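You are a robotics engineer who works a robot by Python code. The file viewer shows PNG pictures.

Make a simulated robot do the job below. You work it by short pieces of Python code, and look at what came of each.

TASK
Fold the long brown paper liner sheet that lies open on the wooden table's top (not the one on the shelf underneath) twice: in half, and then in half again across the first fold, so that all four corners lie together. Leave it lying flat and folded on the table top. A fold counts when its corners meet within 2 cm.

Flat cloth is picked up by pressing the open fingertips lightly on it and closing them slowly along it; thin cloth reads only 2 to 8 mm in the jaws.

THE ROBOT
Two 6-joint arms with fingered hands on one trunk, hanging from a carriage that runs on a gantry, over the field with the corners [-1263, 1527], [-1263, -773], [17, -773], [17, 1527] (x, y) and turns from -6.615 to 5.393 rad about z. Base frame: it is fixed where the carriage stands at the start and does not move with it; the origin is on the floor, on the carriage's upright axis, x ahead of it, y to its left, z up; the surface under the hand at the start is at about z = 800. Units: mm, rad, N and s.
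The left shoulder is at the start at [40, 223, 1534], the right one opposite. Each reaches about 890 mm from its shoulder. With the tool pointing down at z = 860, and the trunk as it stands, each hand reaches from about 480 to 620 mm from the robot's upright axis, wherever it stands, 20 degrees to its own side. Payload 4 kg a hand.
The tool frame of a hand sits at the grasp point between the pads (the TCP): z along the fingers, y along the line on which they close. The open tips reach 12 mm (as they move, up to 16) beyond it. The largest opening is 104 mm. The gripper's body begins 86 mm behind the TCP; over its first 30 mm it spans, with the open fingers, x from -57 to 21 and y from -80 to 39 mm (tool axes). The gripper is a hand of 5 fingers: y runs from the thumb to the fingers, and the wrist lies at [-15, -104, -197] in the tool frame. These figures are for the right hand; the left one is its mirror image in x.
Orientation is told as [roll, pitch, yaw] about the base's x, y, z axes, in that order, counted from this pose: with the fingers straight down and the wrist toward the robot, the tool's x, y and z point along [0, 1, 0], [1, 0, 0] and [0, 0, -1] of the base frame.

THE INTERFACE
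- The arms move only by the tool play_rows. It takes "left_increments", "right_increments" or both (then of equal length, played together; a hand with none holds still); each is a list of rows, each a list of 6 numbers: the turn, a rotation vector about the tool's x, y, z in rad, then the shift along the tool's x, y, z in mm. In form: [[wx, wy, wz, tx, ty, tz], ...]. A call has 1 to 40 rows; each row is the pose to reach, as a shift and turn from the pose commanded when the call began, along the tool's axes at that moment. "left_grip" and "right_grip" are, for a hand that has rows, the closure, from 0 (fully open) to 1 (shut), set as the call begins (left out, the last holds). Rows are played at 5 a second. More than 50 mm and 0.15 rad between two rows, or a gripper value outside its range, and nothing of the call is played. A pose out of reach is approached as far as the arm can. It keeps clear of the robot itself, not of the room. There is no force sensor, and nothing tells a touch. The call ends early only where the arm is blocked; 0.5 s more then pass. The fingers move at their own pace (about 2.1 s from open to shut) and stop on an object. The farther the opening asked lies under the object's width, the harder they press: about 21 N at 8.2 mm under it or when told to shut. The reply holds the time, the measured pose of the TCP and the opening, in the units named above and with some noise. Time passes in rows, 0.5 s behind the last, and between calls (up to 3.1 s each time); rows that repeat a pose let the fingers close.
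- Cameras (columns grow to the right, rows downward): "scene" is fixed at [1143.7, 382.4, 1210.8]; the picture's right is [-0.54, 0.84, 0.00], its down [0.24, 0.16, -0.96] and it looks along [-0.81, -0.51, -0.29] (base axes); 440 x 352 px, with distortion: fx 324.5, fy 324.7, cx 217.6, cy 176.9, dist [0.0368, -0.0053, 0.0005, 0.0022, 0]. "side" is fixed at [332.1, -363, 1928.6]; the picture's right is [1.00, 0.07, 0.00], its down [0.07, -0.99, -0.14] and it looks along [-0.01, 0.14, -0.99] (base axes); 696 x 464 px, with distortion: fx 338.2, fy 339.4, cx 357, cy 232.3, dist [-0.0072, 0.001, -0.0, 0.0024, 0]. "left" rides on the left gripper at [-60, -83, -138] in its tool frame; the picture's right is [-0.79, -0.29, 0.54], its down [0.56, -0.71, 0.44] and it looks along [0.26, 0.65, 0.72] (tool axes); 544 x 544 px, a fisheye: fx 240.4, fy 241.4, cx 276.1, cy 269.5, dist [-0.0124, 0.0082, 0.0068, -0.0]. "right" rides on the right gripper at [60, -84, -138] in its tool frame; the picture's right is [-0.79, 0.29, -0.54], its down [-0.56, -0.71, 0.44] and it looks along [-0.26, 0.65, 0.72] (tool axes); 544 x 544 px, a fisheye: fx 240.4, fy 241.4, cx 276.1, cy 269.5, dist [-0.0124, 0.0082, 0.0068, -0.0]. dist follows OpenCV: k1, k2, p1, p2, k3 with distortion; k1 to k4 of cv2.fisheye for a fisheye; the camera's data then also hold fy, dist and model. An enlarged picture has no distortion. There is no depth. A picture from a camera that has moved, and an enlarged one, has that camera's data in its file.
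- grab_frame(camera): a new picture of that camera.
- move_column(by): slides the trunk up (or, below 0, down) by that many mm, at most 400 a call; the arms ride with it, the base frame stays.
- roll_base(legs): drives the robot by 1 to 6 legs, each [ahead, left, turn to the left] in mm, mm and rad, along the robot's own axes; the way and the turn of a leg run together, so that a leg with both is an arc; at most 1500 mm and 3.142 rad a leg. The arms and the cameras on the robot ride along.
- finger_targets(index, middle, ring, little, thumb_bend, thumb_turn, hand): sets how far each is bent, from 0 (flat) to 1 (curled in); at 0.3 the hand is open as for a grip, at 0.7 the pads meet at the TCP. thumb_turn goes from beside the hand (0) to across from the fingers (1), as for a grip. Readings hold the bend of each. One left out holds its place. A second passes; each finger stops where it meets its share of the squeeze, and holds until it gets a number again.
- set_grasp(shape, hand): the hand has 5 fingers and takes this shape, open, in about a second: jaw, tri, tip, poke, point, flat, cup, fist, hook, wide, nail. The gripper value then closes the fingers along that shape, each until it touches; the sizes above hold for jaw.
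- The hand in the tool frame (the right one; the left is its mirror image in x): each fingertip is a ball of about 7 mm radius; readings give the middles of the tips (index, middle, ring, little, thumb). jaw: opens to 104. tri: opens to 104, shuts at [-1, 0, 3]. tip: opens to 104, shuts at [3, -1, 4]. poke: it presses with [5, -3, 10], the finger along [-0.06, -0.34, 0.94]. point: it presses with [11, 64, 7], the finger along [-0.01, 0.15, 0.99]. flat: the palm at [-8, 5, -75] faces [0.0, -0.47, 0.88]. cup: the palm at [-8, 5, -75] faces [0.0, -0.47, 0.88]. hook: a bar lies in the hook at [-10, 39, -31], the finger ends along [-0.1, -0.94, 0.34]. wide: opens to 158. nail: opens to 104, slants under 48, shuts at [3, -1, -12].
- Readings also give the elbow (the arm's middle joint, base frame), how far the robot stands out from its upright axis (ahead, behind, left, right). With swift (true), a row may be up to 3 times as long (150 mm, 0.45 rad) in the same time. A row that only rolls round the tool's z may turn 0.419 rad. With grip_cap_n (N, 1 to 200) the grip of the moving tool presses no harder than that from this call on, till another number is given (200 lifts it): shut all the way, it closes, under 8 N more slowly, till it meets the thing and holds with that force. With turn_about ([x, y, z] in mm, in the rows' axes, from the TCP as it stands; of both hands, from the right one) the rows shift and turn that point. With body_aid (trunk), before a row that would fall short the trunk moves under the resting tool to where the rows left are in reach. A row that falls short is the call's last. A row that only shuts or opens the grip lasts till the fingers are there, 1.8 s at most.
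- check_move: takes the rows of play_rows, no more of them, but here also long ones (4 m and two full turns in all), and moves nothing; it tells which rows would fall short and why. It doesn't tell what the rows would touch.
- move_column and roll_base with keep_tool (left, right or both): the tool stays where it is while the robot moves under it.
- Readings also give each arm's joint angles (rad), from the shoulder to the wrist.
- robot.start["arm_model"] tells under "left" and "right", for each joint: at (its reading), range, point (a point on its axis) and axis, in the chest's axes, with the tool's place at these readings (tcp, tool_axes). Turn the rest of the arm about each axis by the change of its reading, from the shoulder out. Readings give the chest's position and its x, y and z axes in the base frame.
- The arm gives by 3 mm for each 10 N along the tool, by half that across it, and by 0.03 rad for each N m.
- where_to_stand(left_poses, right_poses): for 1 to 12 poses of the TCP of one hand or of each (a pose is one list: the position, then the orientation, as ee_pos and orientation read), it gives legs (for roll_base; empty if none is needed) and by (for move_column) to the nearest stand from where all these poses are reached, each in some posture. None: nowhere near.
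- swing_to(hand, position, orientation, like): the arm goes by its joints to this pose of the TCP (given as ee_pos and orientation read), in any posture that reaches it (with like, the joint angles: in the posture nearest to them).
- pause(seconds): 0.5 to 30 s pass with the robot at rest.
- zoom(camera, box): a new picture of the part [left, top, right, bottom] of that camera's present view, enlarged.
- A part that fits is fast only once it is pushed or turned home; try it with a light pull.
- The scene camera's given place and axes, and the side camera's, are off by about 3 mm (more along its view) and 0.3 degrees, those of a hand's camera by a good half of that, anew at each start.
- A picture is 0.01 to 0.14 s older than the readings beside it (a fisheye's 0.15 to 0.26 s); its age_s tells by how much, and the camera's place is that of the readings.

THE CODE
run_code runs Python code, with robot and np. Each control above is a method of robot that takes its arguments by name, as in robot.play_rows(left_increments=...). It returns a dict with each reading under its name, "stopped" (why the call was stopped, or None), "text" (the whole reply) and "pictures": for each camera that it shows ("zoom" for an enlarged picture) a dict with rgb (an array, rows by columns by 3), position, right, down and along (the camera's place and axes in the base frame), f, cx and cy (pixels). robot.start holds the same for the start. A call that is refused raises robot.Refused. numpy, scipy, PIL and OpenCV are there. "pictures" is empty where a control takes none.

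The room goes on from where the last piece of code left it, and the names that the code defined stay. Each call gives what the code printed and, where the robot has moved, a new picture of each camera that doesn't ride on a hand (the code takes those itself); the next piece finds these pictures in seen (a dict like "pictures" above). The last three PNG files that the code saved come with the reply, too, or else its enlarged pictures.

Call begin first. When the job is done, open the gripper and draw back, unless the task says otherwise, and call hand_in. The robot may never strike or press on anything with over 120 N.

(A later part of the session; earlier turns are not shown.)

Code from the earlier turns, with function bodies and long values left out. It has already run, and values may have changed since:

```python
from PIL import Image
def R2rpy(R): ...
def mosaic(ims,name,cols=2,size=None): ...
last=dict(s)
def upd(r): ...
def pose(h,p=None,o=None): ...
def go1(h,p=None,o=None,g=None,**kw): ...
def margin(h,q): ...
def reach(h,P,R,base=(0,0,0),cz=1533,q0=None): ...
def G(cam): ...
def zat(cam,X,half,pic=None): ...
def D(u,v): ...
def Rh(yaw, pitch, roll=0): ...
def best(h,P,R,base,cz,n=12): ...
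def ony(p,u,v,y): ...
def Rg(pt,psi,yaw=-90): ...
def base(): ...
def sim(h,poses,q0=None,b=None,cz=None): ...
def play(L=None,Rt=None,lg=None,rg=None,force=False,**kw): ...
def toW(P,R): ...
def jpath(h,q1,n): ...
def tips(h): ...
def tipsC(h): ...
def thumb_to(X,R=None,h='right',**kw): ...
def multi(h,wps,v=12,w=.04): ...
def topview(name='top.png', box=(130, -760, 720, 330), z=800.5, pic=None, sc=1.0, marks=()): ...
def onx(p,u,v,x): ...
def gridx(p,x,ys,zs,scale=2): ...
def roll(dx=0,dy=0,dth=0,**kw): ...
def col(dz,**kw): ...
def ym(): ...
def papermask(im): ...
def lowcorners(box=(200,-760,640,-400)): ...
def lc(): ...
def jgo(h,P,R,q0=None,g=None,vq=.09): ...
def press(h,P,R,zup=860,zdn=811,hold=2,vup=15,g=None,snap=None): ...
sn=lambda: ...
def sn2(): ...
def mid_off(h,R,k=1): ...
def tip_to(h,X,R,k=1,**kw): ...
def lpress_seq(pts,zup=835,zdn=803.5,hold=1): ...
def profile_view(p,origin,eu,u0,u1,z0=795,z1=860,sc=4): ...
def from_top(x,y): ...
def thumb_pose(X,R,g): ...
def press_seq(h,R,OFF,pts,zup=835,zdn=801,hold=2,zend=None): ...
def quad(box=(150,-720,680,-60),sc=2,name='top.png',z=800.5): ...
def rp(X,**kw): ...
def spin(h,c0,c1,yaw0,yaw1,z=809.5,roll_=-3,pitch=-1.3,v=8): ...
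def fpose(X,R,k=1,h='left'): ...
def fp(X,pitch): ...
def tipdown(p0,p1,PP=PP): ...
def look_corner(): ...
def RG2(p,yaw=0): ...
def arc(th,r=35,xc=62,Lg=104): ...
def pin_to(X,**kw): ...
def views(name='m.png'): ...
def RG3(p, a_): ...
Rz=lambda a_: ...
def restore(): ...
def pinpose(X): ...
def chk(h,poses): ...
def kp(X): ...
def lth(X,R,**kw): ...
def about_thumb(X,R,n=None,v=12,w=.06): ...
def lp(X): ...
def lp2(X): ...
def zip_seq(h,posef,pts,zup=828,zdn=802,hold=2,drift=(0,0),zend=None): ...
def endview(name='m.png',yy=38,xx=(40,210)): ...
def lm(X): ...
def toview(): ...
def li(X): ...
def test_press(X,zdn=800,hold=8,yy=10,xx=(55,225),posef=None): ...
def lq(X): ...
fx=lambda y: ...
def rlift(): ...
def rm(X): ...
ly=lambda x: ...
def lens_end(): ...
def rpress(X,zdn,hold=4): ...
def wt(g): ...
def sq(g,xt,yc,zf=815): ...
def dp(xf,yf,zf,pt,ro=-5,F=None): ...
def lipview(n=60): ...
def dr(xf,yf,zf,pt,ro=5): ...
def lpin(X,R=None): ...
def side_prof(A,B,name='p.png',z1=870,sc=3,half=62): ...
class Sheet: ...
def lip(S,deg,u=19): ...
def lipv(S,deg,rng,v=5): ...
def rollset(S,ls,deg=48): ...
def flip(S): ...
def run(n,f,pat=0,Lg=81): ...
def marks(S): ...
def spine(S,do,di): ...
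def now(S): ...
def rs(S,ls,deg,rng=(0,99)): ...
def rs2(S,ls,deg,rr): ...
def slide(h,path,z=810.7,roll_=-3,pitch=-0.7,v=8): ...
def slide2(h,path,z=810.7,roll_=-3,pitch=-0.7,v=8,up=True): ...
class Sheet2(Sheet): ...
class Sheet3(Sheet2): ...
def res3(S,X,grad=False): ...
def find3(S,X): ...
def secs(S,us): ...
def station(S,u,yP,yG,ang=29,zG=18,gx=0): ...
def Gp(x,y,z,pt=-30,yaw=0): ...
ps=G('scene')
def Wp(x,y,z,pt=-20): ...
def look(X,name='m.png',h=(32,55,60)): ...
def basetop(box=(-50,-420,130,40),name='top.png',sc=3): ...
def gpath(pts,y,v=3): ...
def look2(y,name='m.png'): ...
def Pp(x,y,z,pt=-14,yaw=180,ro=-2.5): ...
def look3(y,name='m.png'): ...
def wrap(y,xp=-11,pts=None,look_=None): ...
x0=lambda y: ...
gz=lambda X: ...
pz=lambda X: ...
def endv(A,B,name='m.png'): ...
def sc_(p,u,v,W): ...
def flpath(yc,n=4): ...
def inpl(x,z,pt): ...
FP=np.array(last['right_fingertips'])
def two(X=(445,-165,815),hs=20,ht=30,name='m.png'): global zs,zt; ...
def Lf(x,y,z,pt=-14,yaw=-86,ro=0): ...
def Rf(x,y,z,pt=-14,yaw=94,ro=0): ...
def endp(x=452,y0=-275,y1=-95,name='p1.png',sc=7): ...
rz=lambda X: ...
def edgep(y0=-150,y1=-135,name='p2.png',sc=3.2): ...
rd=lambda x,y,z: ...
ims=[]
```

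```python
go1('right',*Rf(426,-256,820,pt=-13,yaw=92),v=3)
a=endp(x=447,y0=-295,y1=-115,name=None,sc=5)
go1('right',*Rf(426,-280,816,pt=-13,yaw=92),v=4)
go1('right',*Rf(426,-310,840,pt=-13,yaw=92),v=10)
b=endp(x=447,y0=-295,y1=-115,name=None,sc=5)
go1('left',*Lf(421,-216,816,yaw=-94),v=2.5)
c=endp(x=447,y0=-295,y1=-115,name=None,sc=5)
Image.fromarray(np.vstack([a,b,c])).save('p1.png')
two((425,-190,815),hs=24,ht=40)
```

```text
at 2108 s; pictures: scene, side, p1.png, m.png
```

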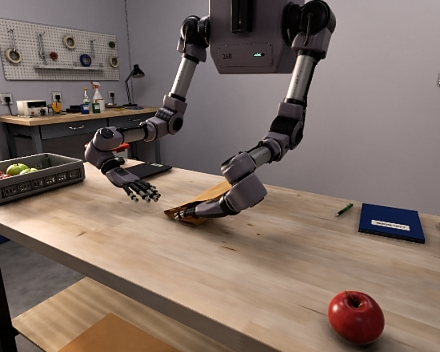

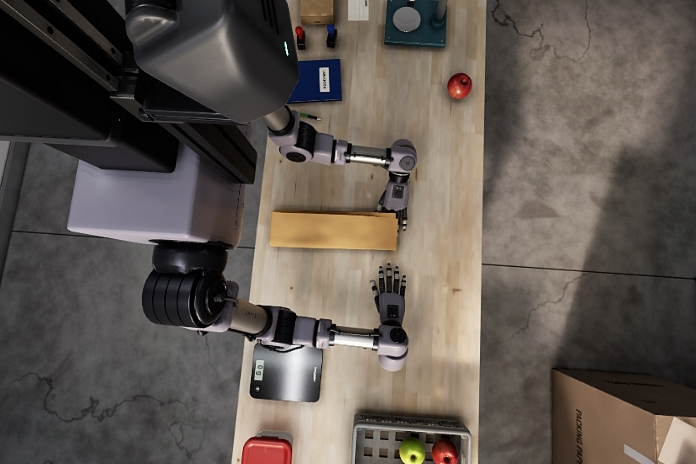

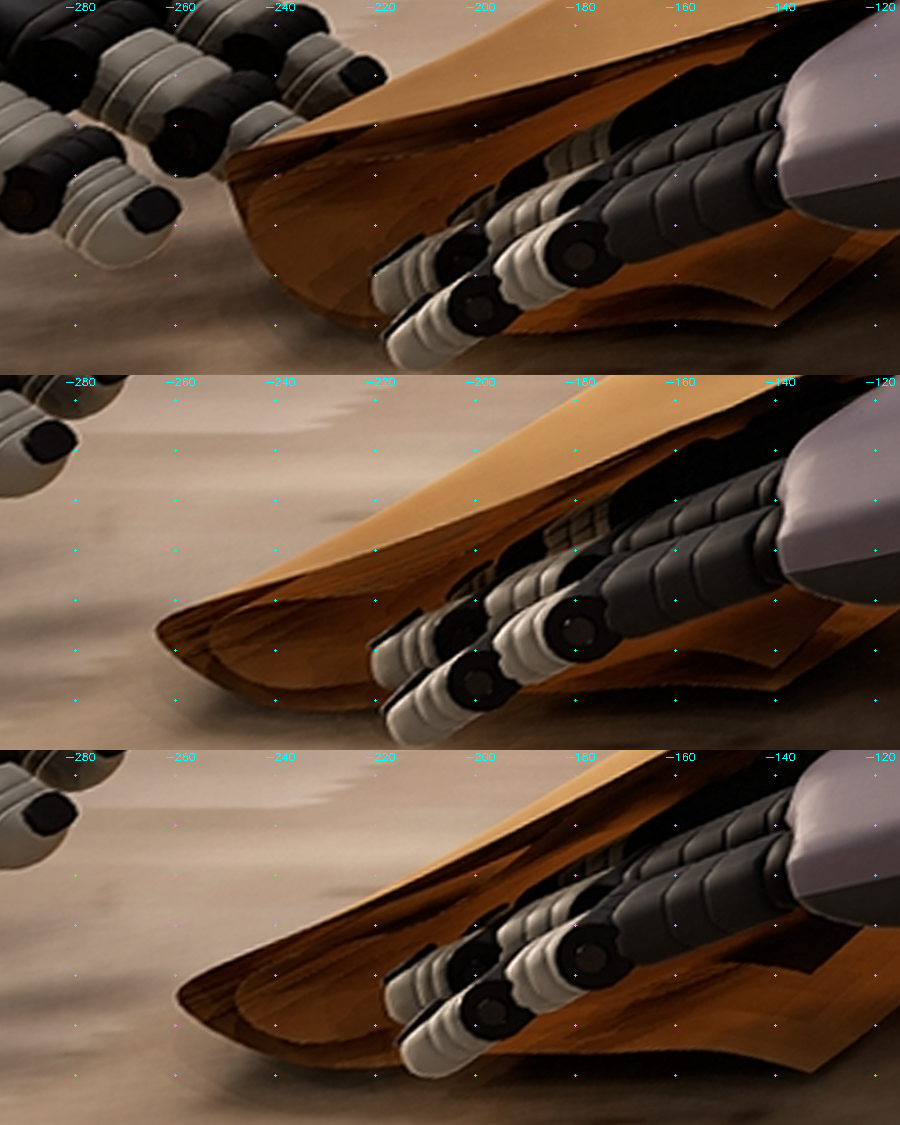

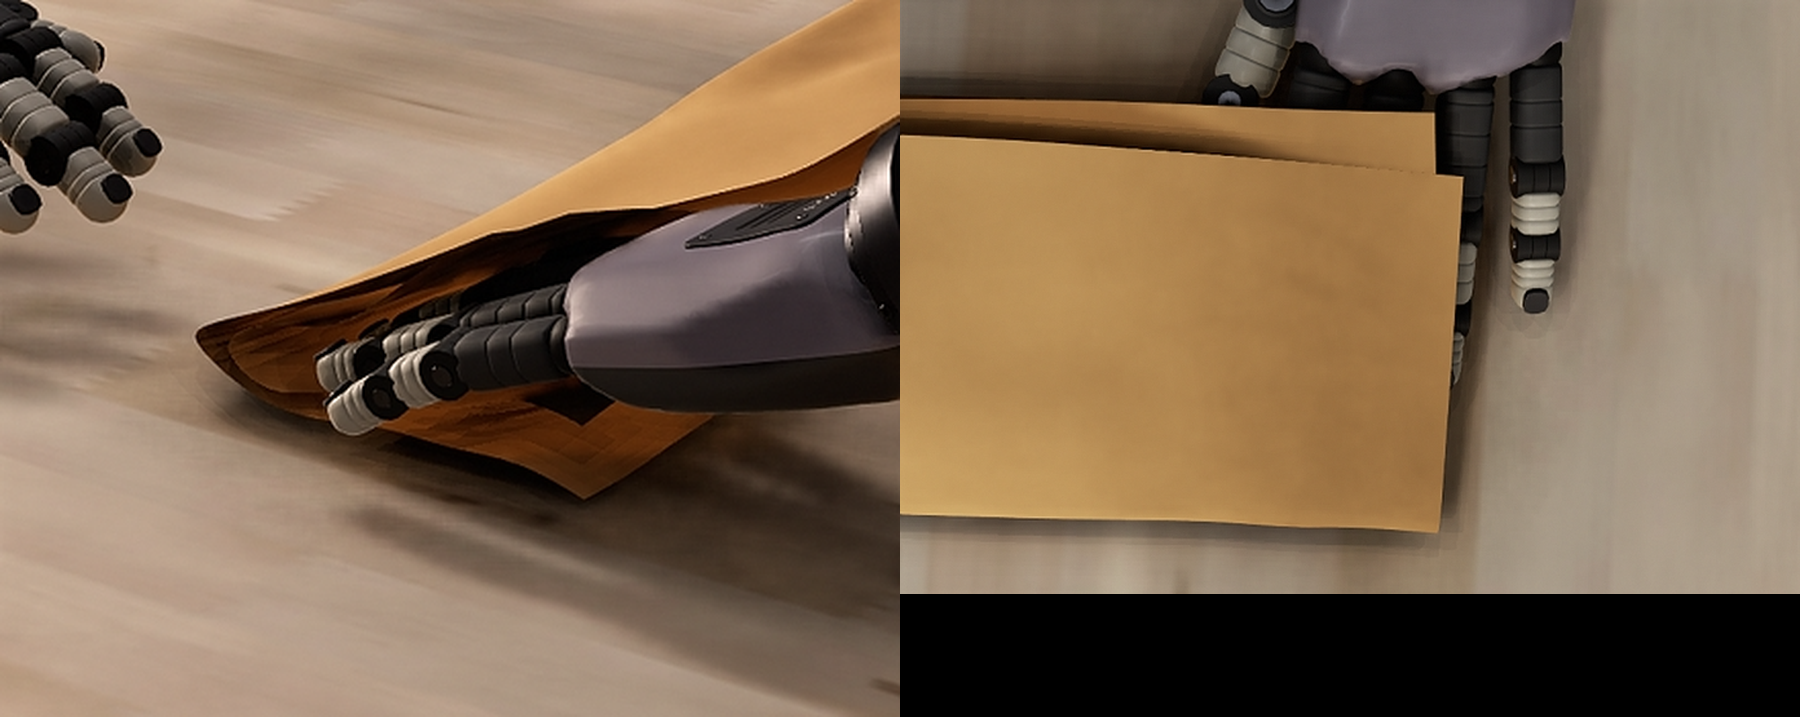

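```python
print(chk('left',[Lf(421,-212,813,yaw=-94),Lf(520,-212,813,yaw=-94)])[:150])
go1('left',*Lf(421,-212,812.5,yaw=-94),v=2.5)
go1('left',*Lf(450,-210,812.5,yaw=-94),v=4)
two((440,-190,815),hs=26,ht=44,name='p2.png')
go1('left',*Lf(480,-208,812.5,yaw=-94),v=4)
two((440,-190,815),hs=26,ht=44)
```

```text
every row is in reach
left fingertips at the last pose, as now bent (base frame): [[495.0, -199.0, 815.0], [519.0, -212.0, 811.0], [545.0, -205.0, 816
at 2113 s; pictures: scene, side, p2.png, m.png
```

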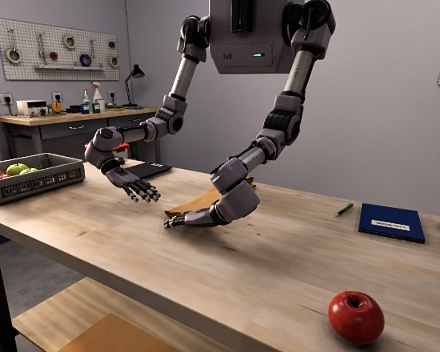

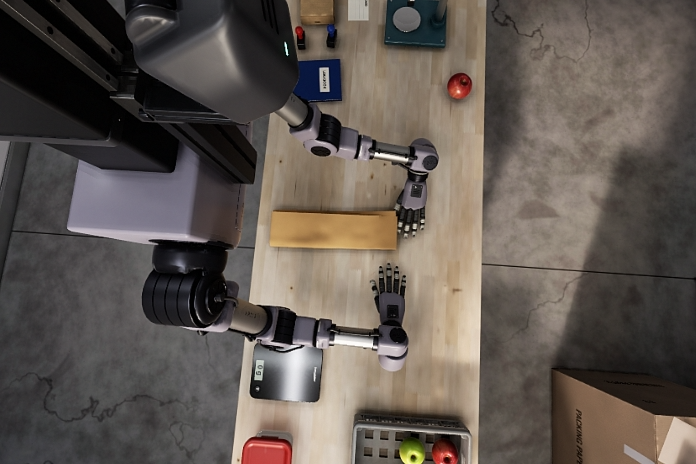

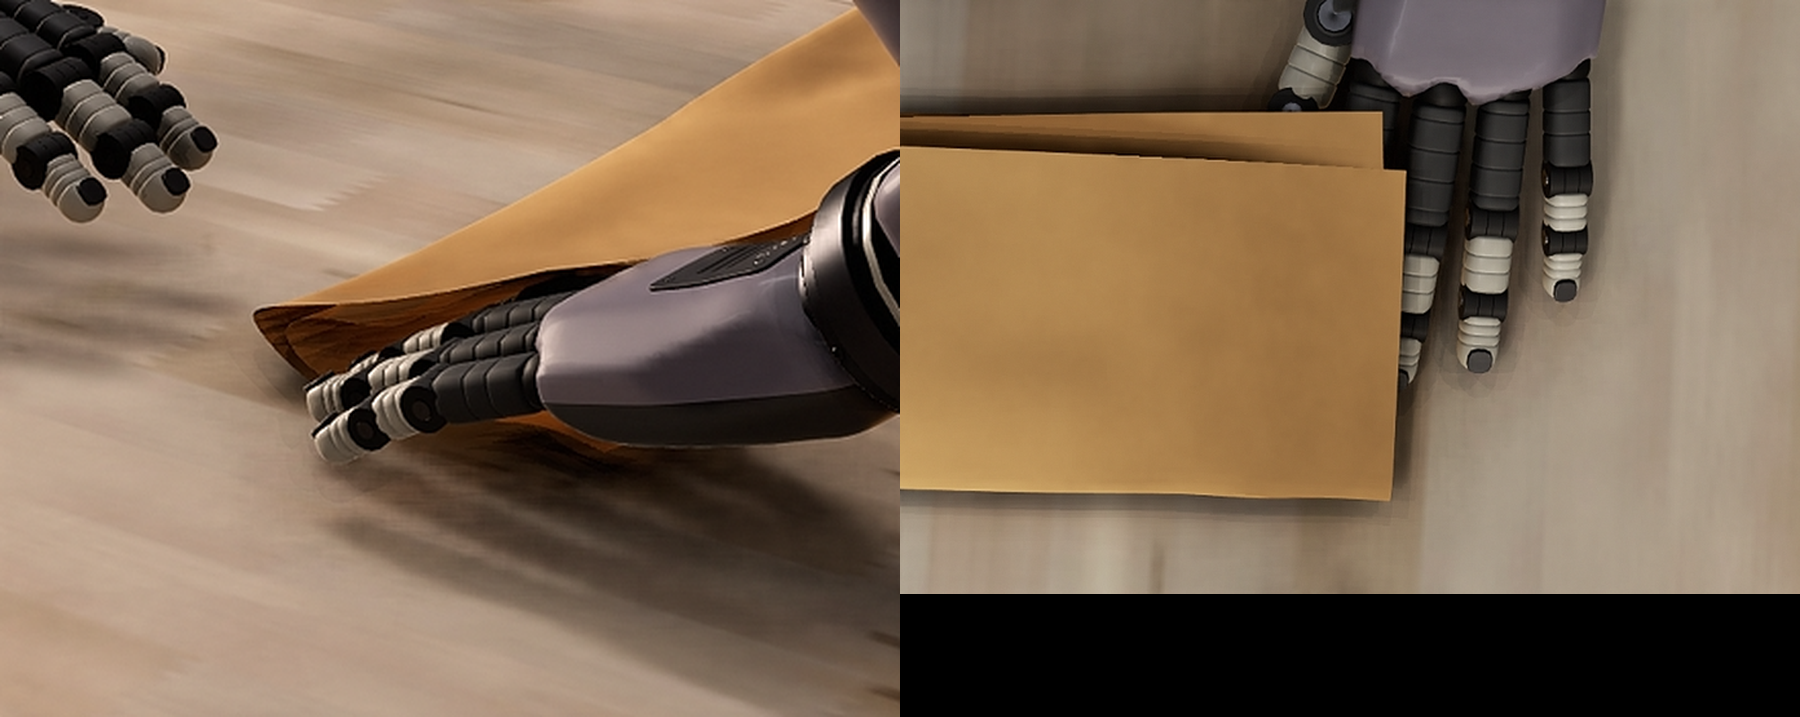

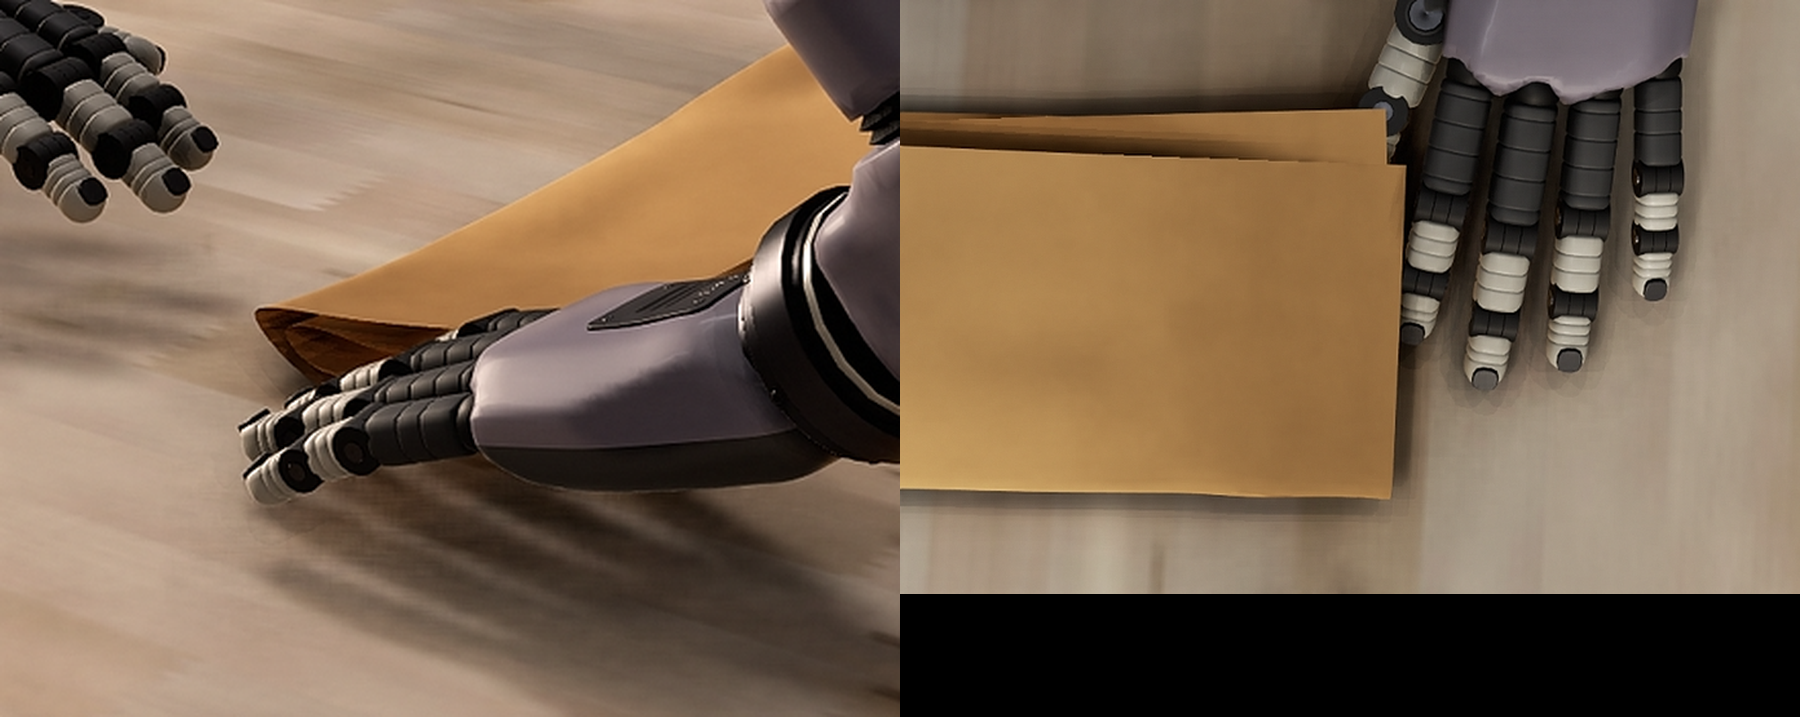

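```python
go1('left',*Lf(515,-195,813,yaw=-94),v=5)
go1('left',*Lf(520,-150,860,yaw=-94),v=20)
go1('left',*Lf(440,10,900,yaw=-88),v=30)
endp(x=447)
two((445,-185,815),hs=22,ht=32)
im,pa,pb=edgep()
```

```text
at 2118 s; pictures: scene, side, p1.png, m.png, p2.png
```

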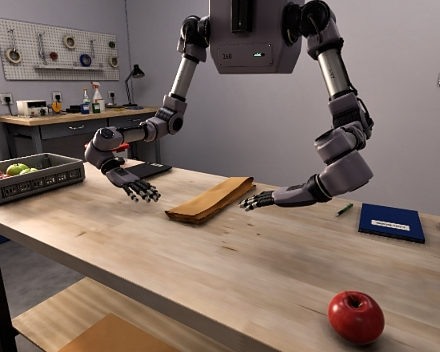

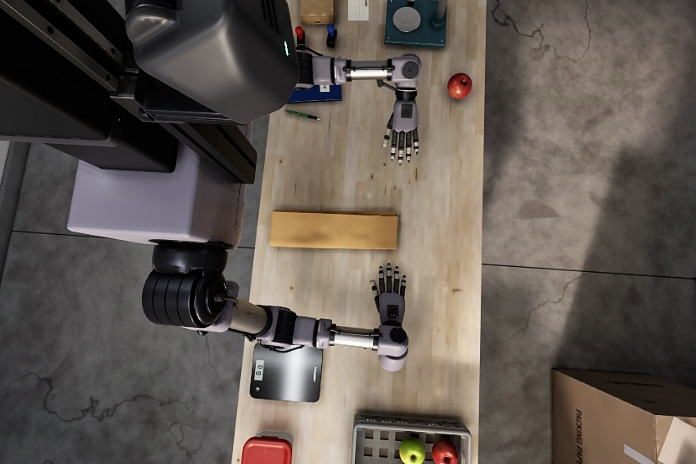

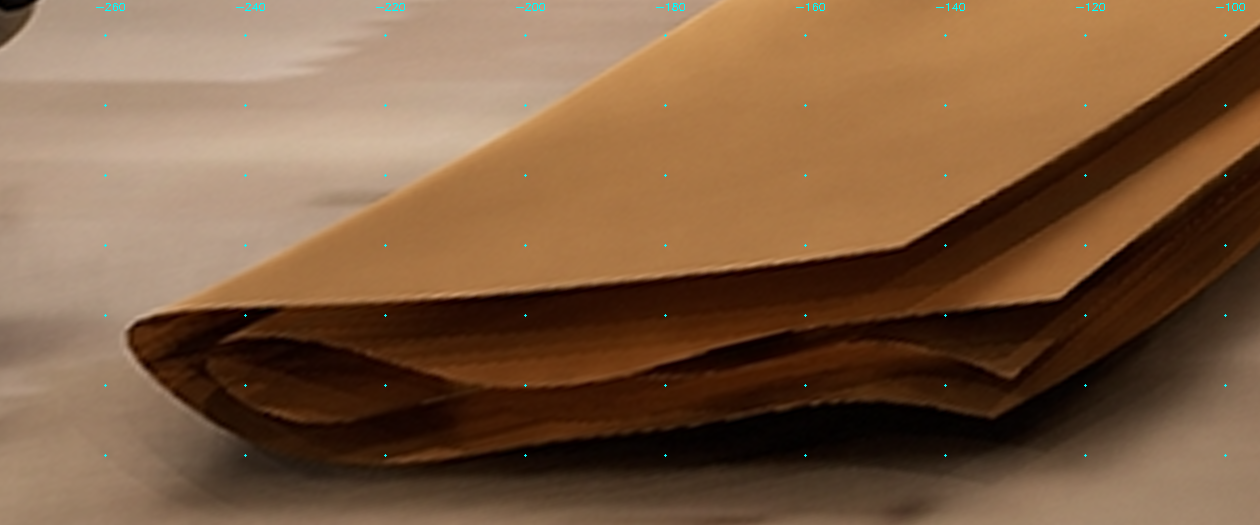

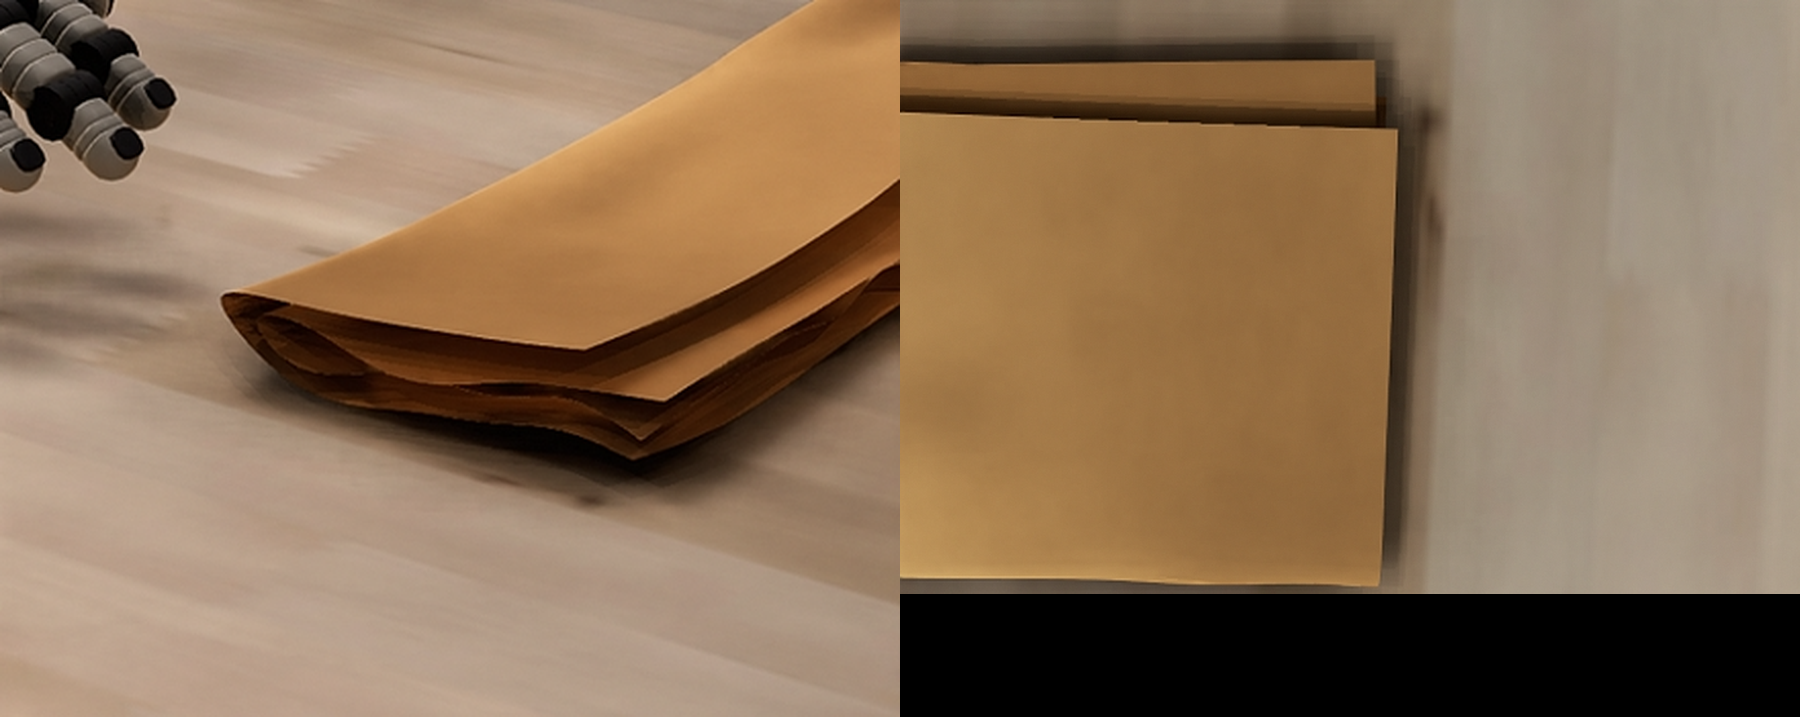

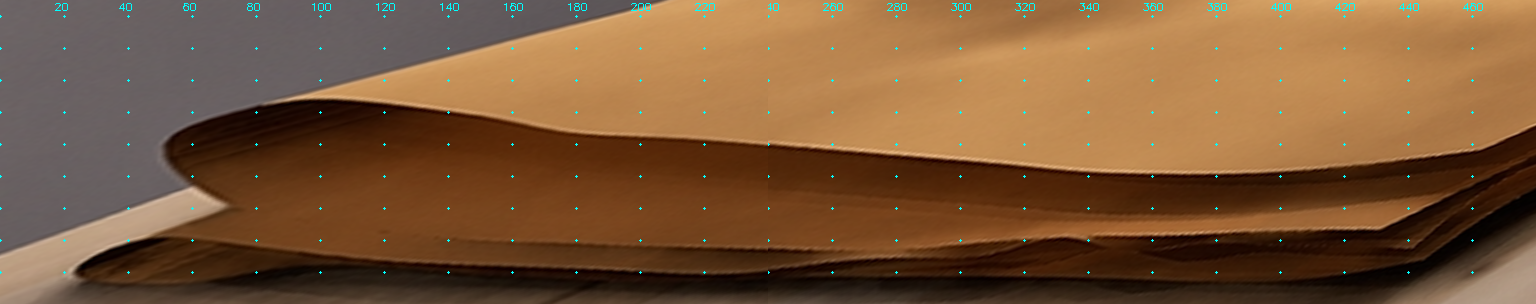

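```python
go1('left',*Lf(436,-95,830,yaw=-90),v=25)
go1('left',*Lf(436,-106,814,yaw=-90),v=6)
go1('left',*Lf(436,-128,814,yaw=-90),v=4)
go1('left',*Lf(434,-131,823,yaw=-90),v=3)
a=endp(x=447,name=None,sc=5)
go1('left',*Lf(430,-148,821,yaw=-90),v=3)
b=endp(x=447,name=None,sc=5)
Image.fromarray(np.vstack([a,b])).save('p1.png')
two((425,-175,815),hs=24,ht=40)
```

```text
at 2125 s; pictures: scene, side, p1.png, m.png
```

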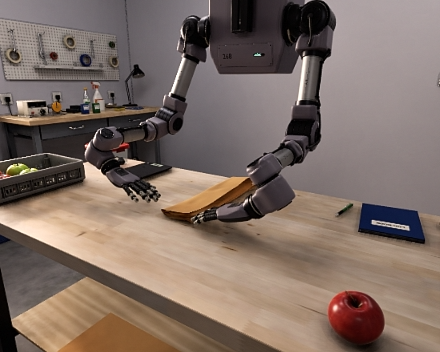

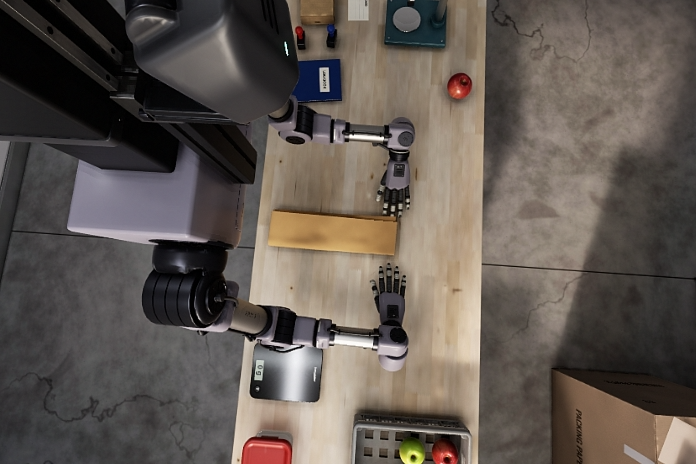

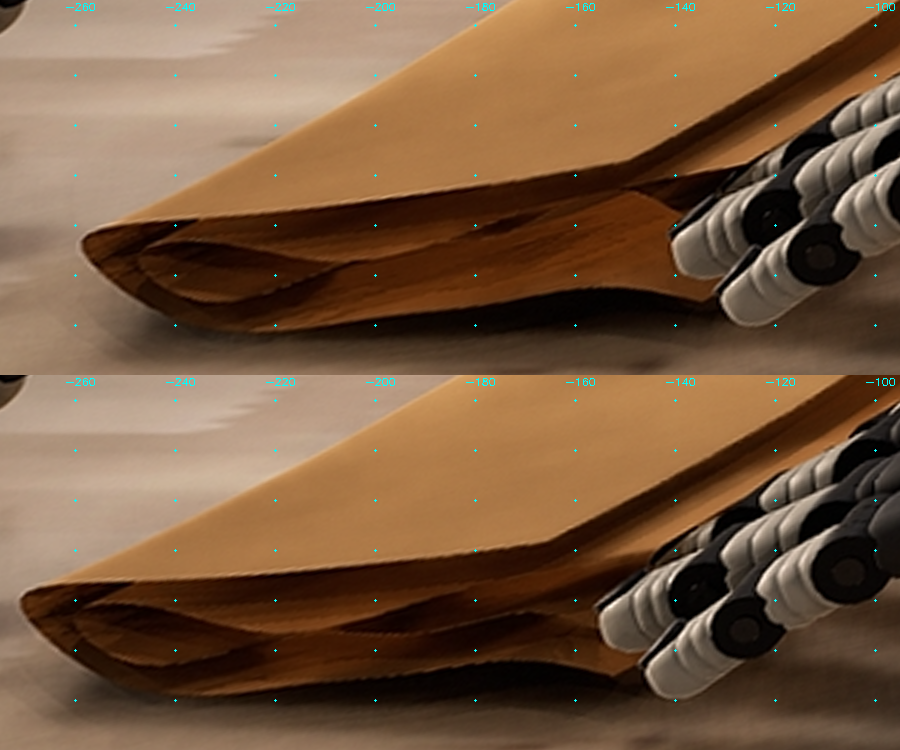

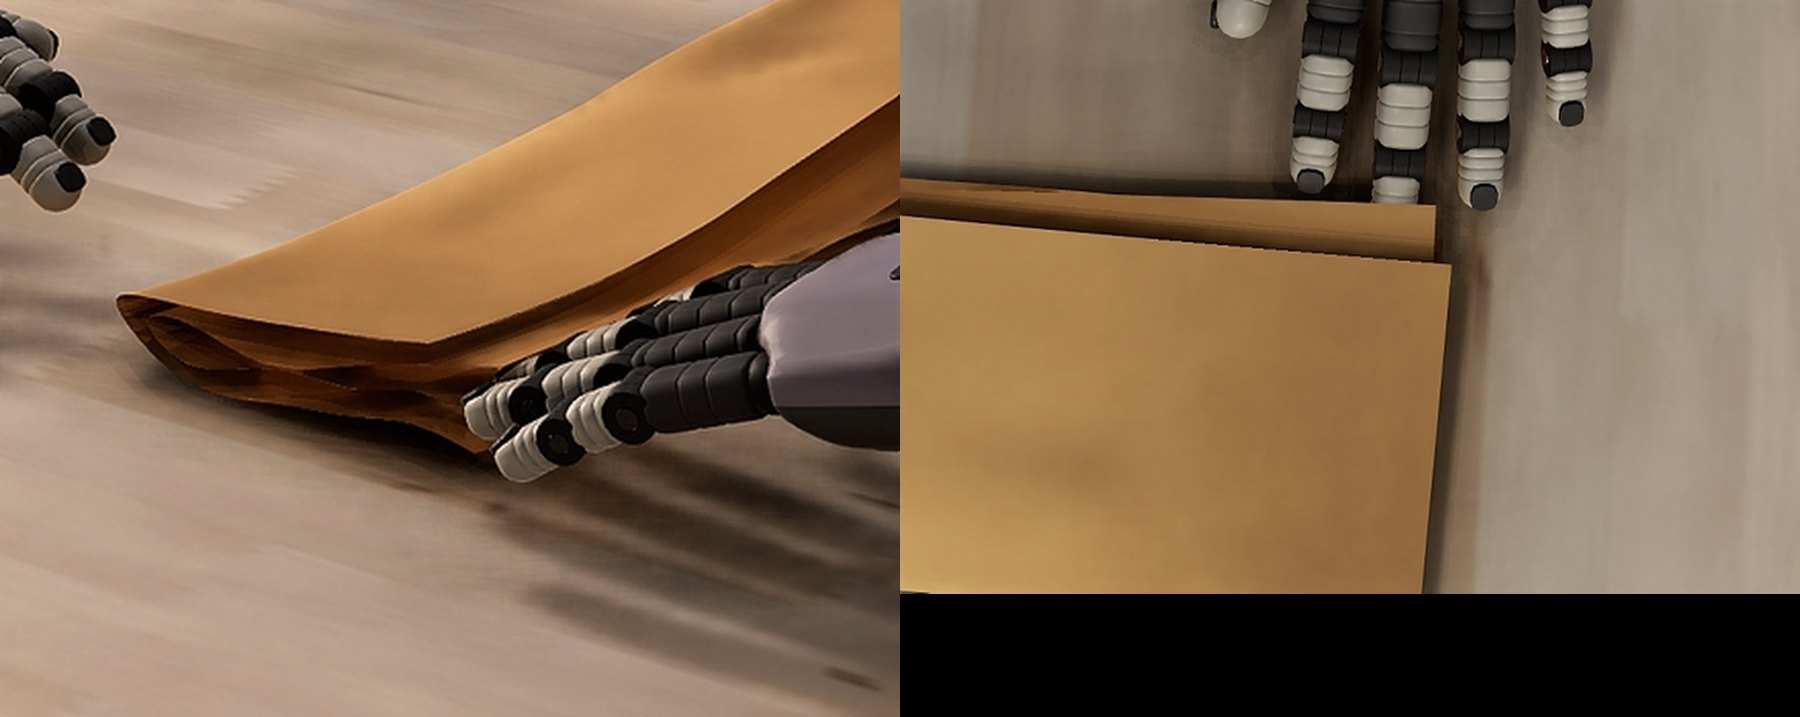

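```python
go1('left',*Lf(432,-135,816,yaw=-90),v=3)
go1('left',*Lf(432,-105,817,yaw=-90),v=6)
go1('left',*Lf(400,-40,870,yaw=-88),v=25)
endp(x=446,y0=-290,y1=-110)
im,raw=topview('top.png',box=(-40,-360,520,-40),z=801,sc=1.8)
im,pa,pb=edgep(y0=-148,y1=-155)
```

```text
at 2129 s; pictures: scene, side, p1.png, top.png, p2.png
```

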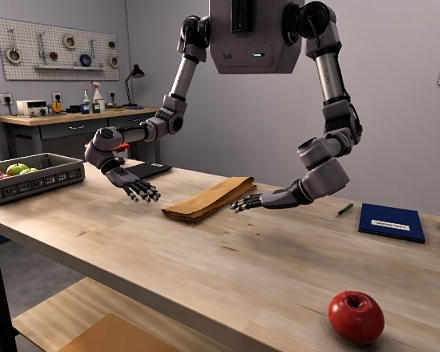

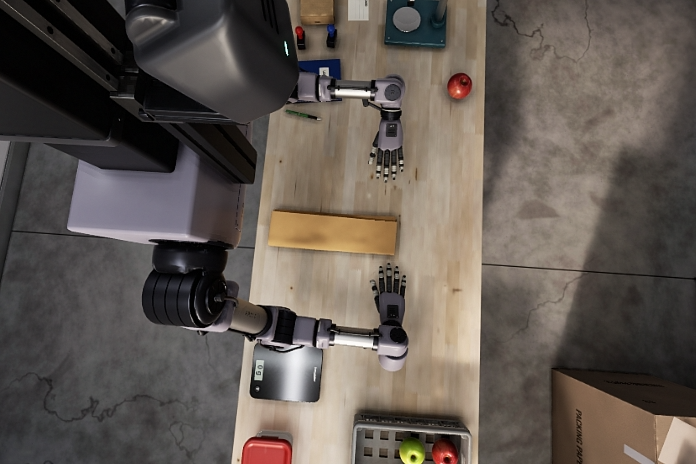

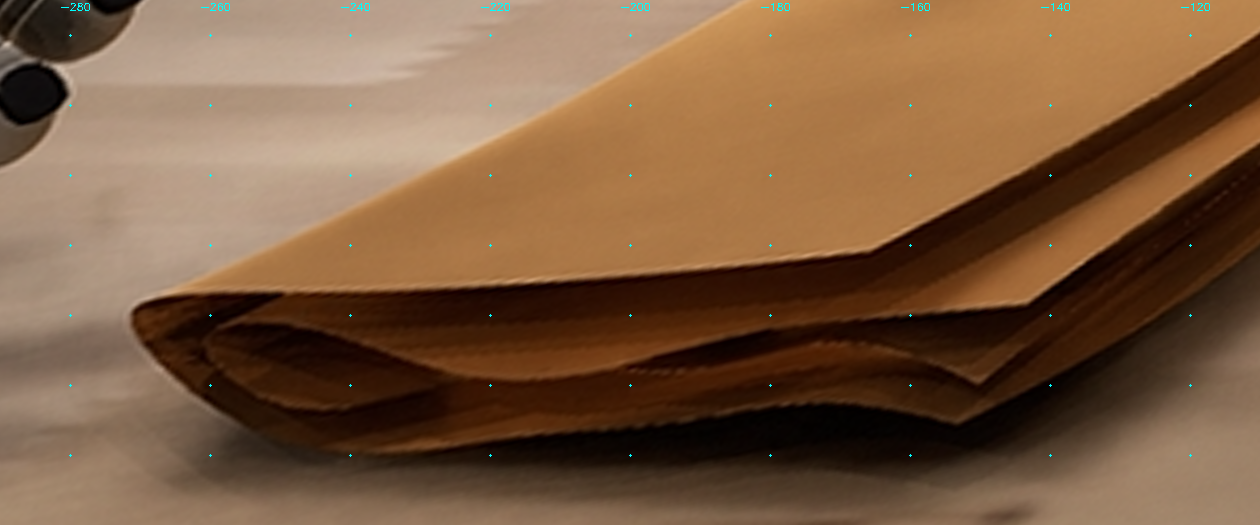

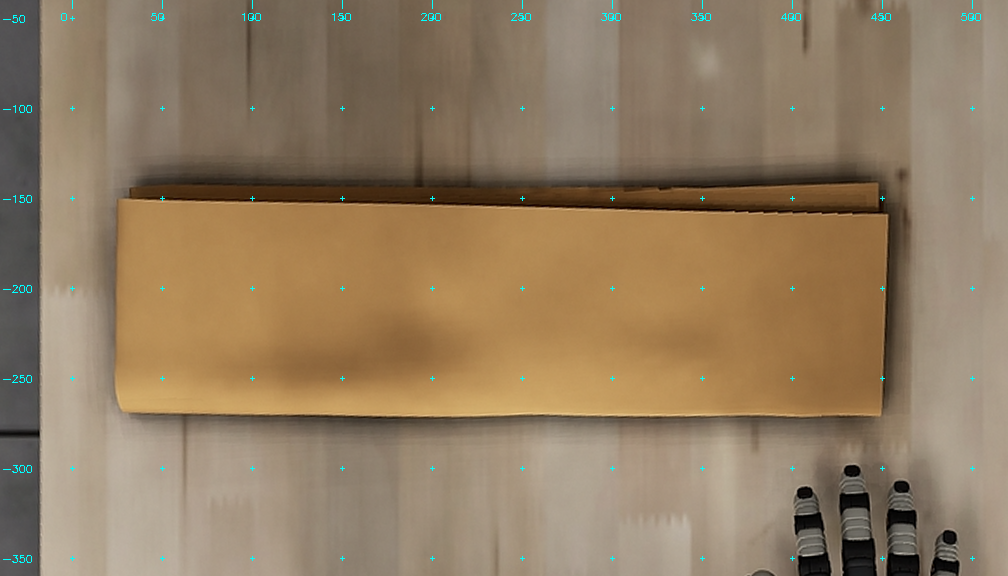

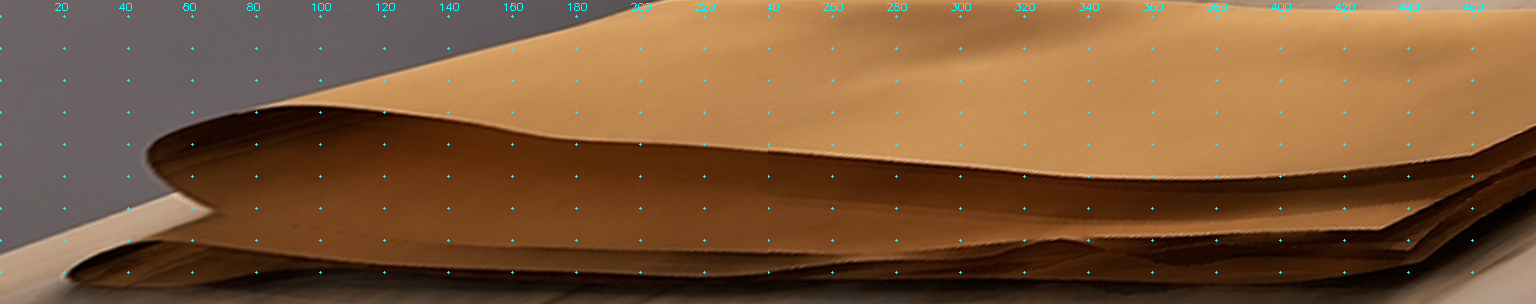

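```python
go1('left',*Lf(345,-110,840,yaw=-88),v=20)
go1('left',*Lf(345,-130,827,yaw=-88),v=6)
go1('left',*Lf(345,-176,824,yaw=-88),v=4)
go1('left',*Lf(345,-176,801.5,yaw=-88),v=3)
print(tips('left').round(1))
a=endp(x=446,y0=-290,y1=-110,name=None,sc=5)
go1('right',*Rf(420,-290,865,pt=-4,yaw=92),v=15)
go1('right',*Rf(420,-229,860,pt=3,yaw=92),v=15,w=.06)
go1('right',*Rf(420,-229,820,pt=3,yaw=92),v=6)
b=endp(x=446,y0=-290,y1=-110,name=None,sc=5)
go1('right',*Rf(420,-228,807,pt=3,yaw=92),v=3)
c=endp(x=446,y0=-290,y1=-110,name=None,sc=5)
print(tips('right').round(1))
Image.fromarray(np.vstack([a,b,c])).save('p1.png')
two((415,-195,815),hs=24,ht=40)
```

```text
[[ 320.1 -166.1  806.2]
 [ 345.1 -176.6  808.3]
 [ 370.2 -165.9  807.4]
 [ 393.8 -140.3  811.7]
 [ 292.8 -122.   817.7]]
[[ 396.9 -236.9  815.1]
 [ 421.6 -227.1  808.7]
 [ 446.4 -233.2  813.3]
 [ 473.  -256.9  824.2]
 [ 374.1 -276.1  838.2]]
at 2143 s; pictures: scene, side, p1.png, m.png
```

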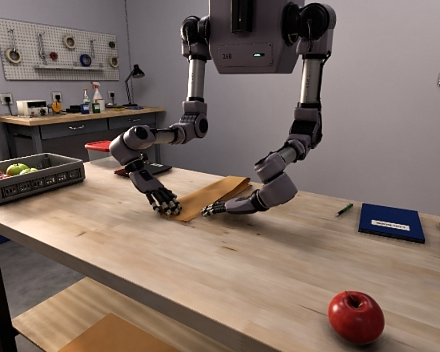

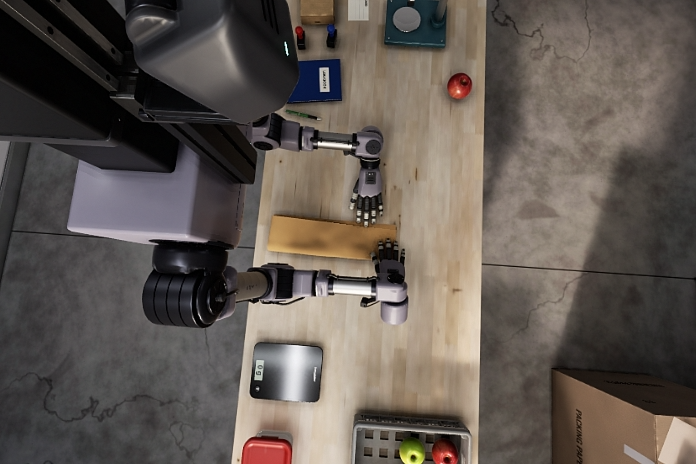

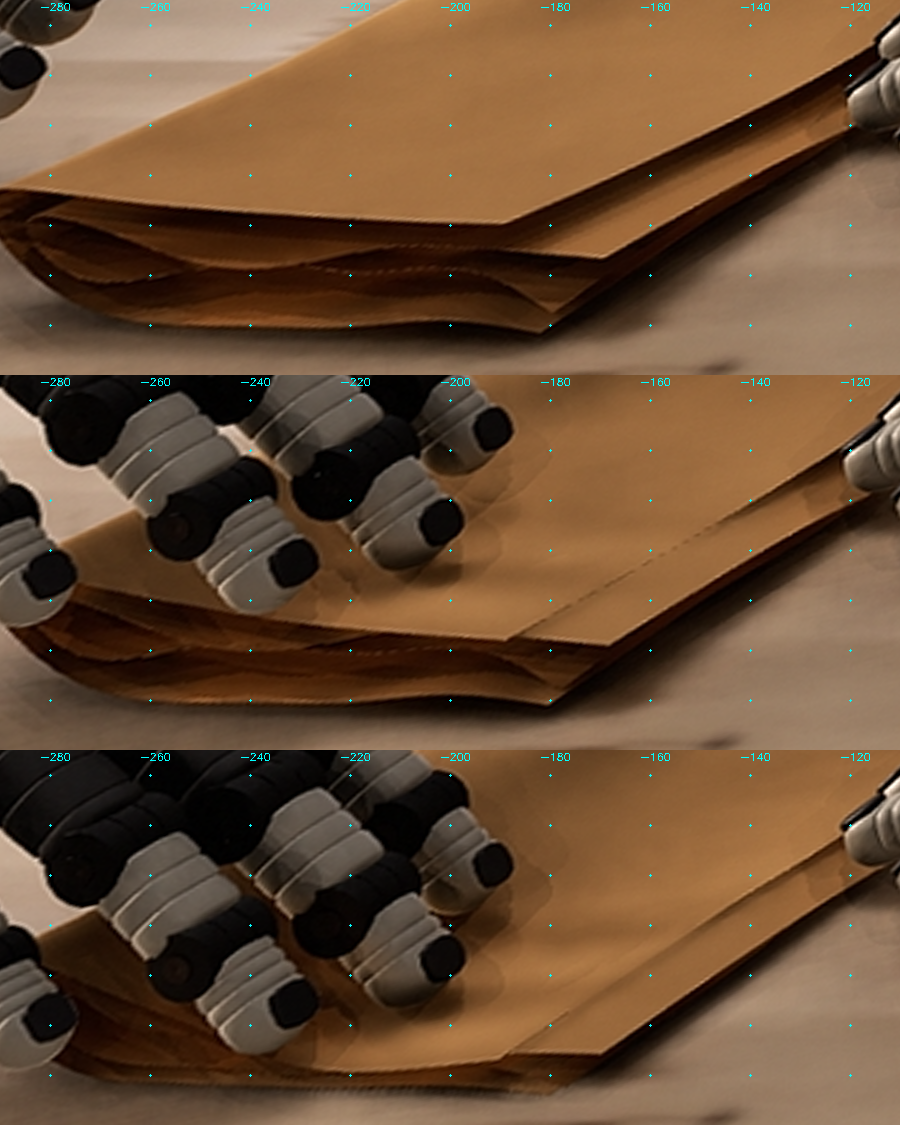

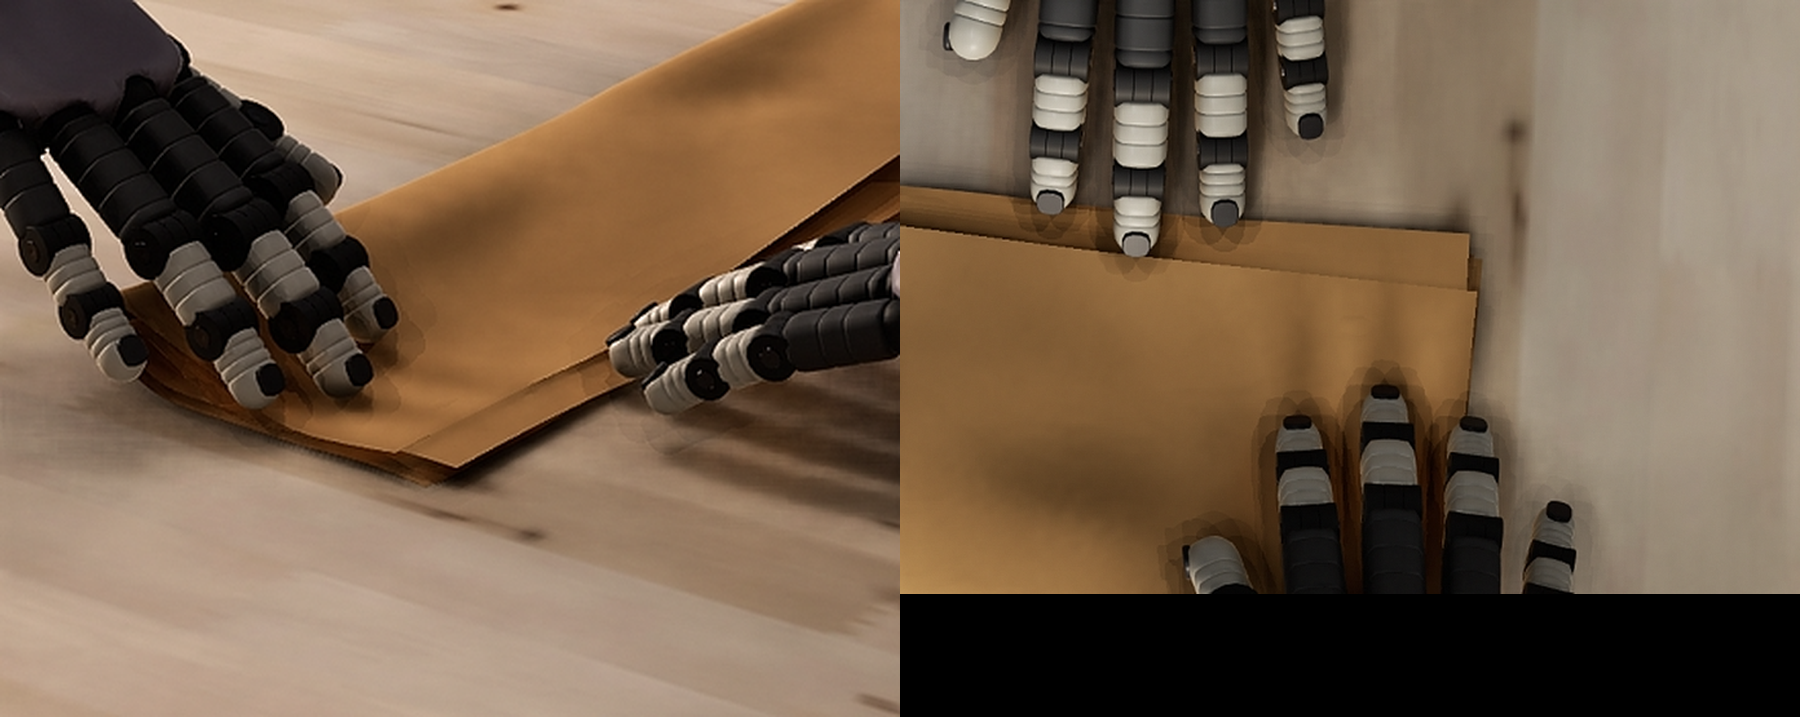

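```python
go1('right',*Rf(420,-230,835,pt=3,yaw=92),v=5)
go1('right',*Rf(420,-300,870,pt=-4,yaw=92),v=15)
endp(x=446,y0=-310,y1=-130)
z1=zat('scene',(345,-180,815),14,ps);z2=zat('side',(345,-180,815),20)
mosaic([z1,z2],'m.png',2,900)
im,pa,pb=edgep(y0=-160,y1=-189)
```

```text
at 2146 s; pictures: scene, side, p1.png, m.png, p2.png
```

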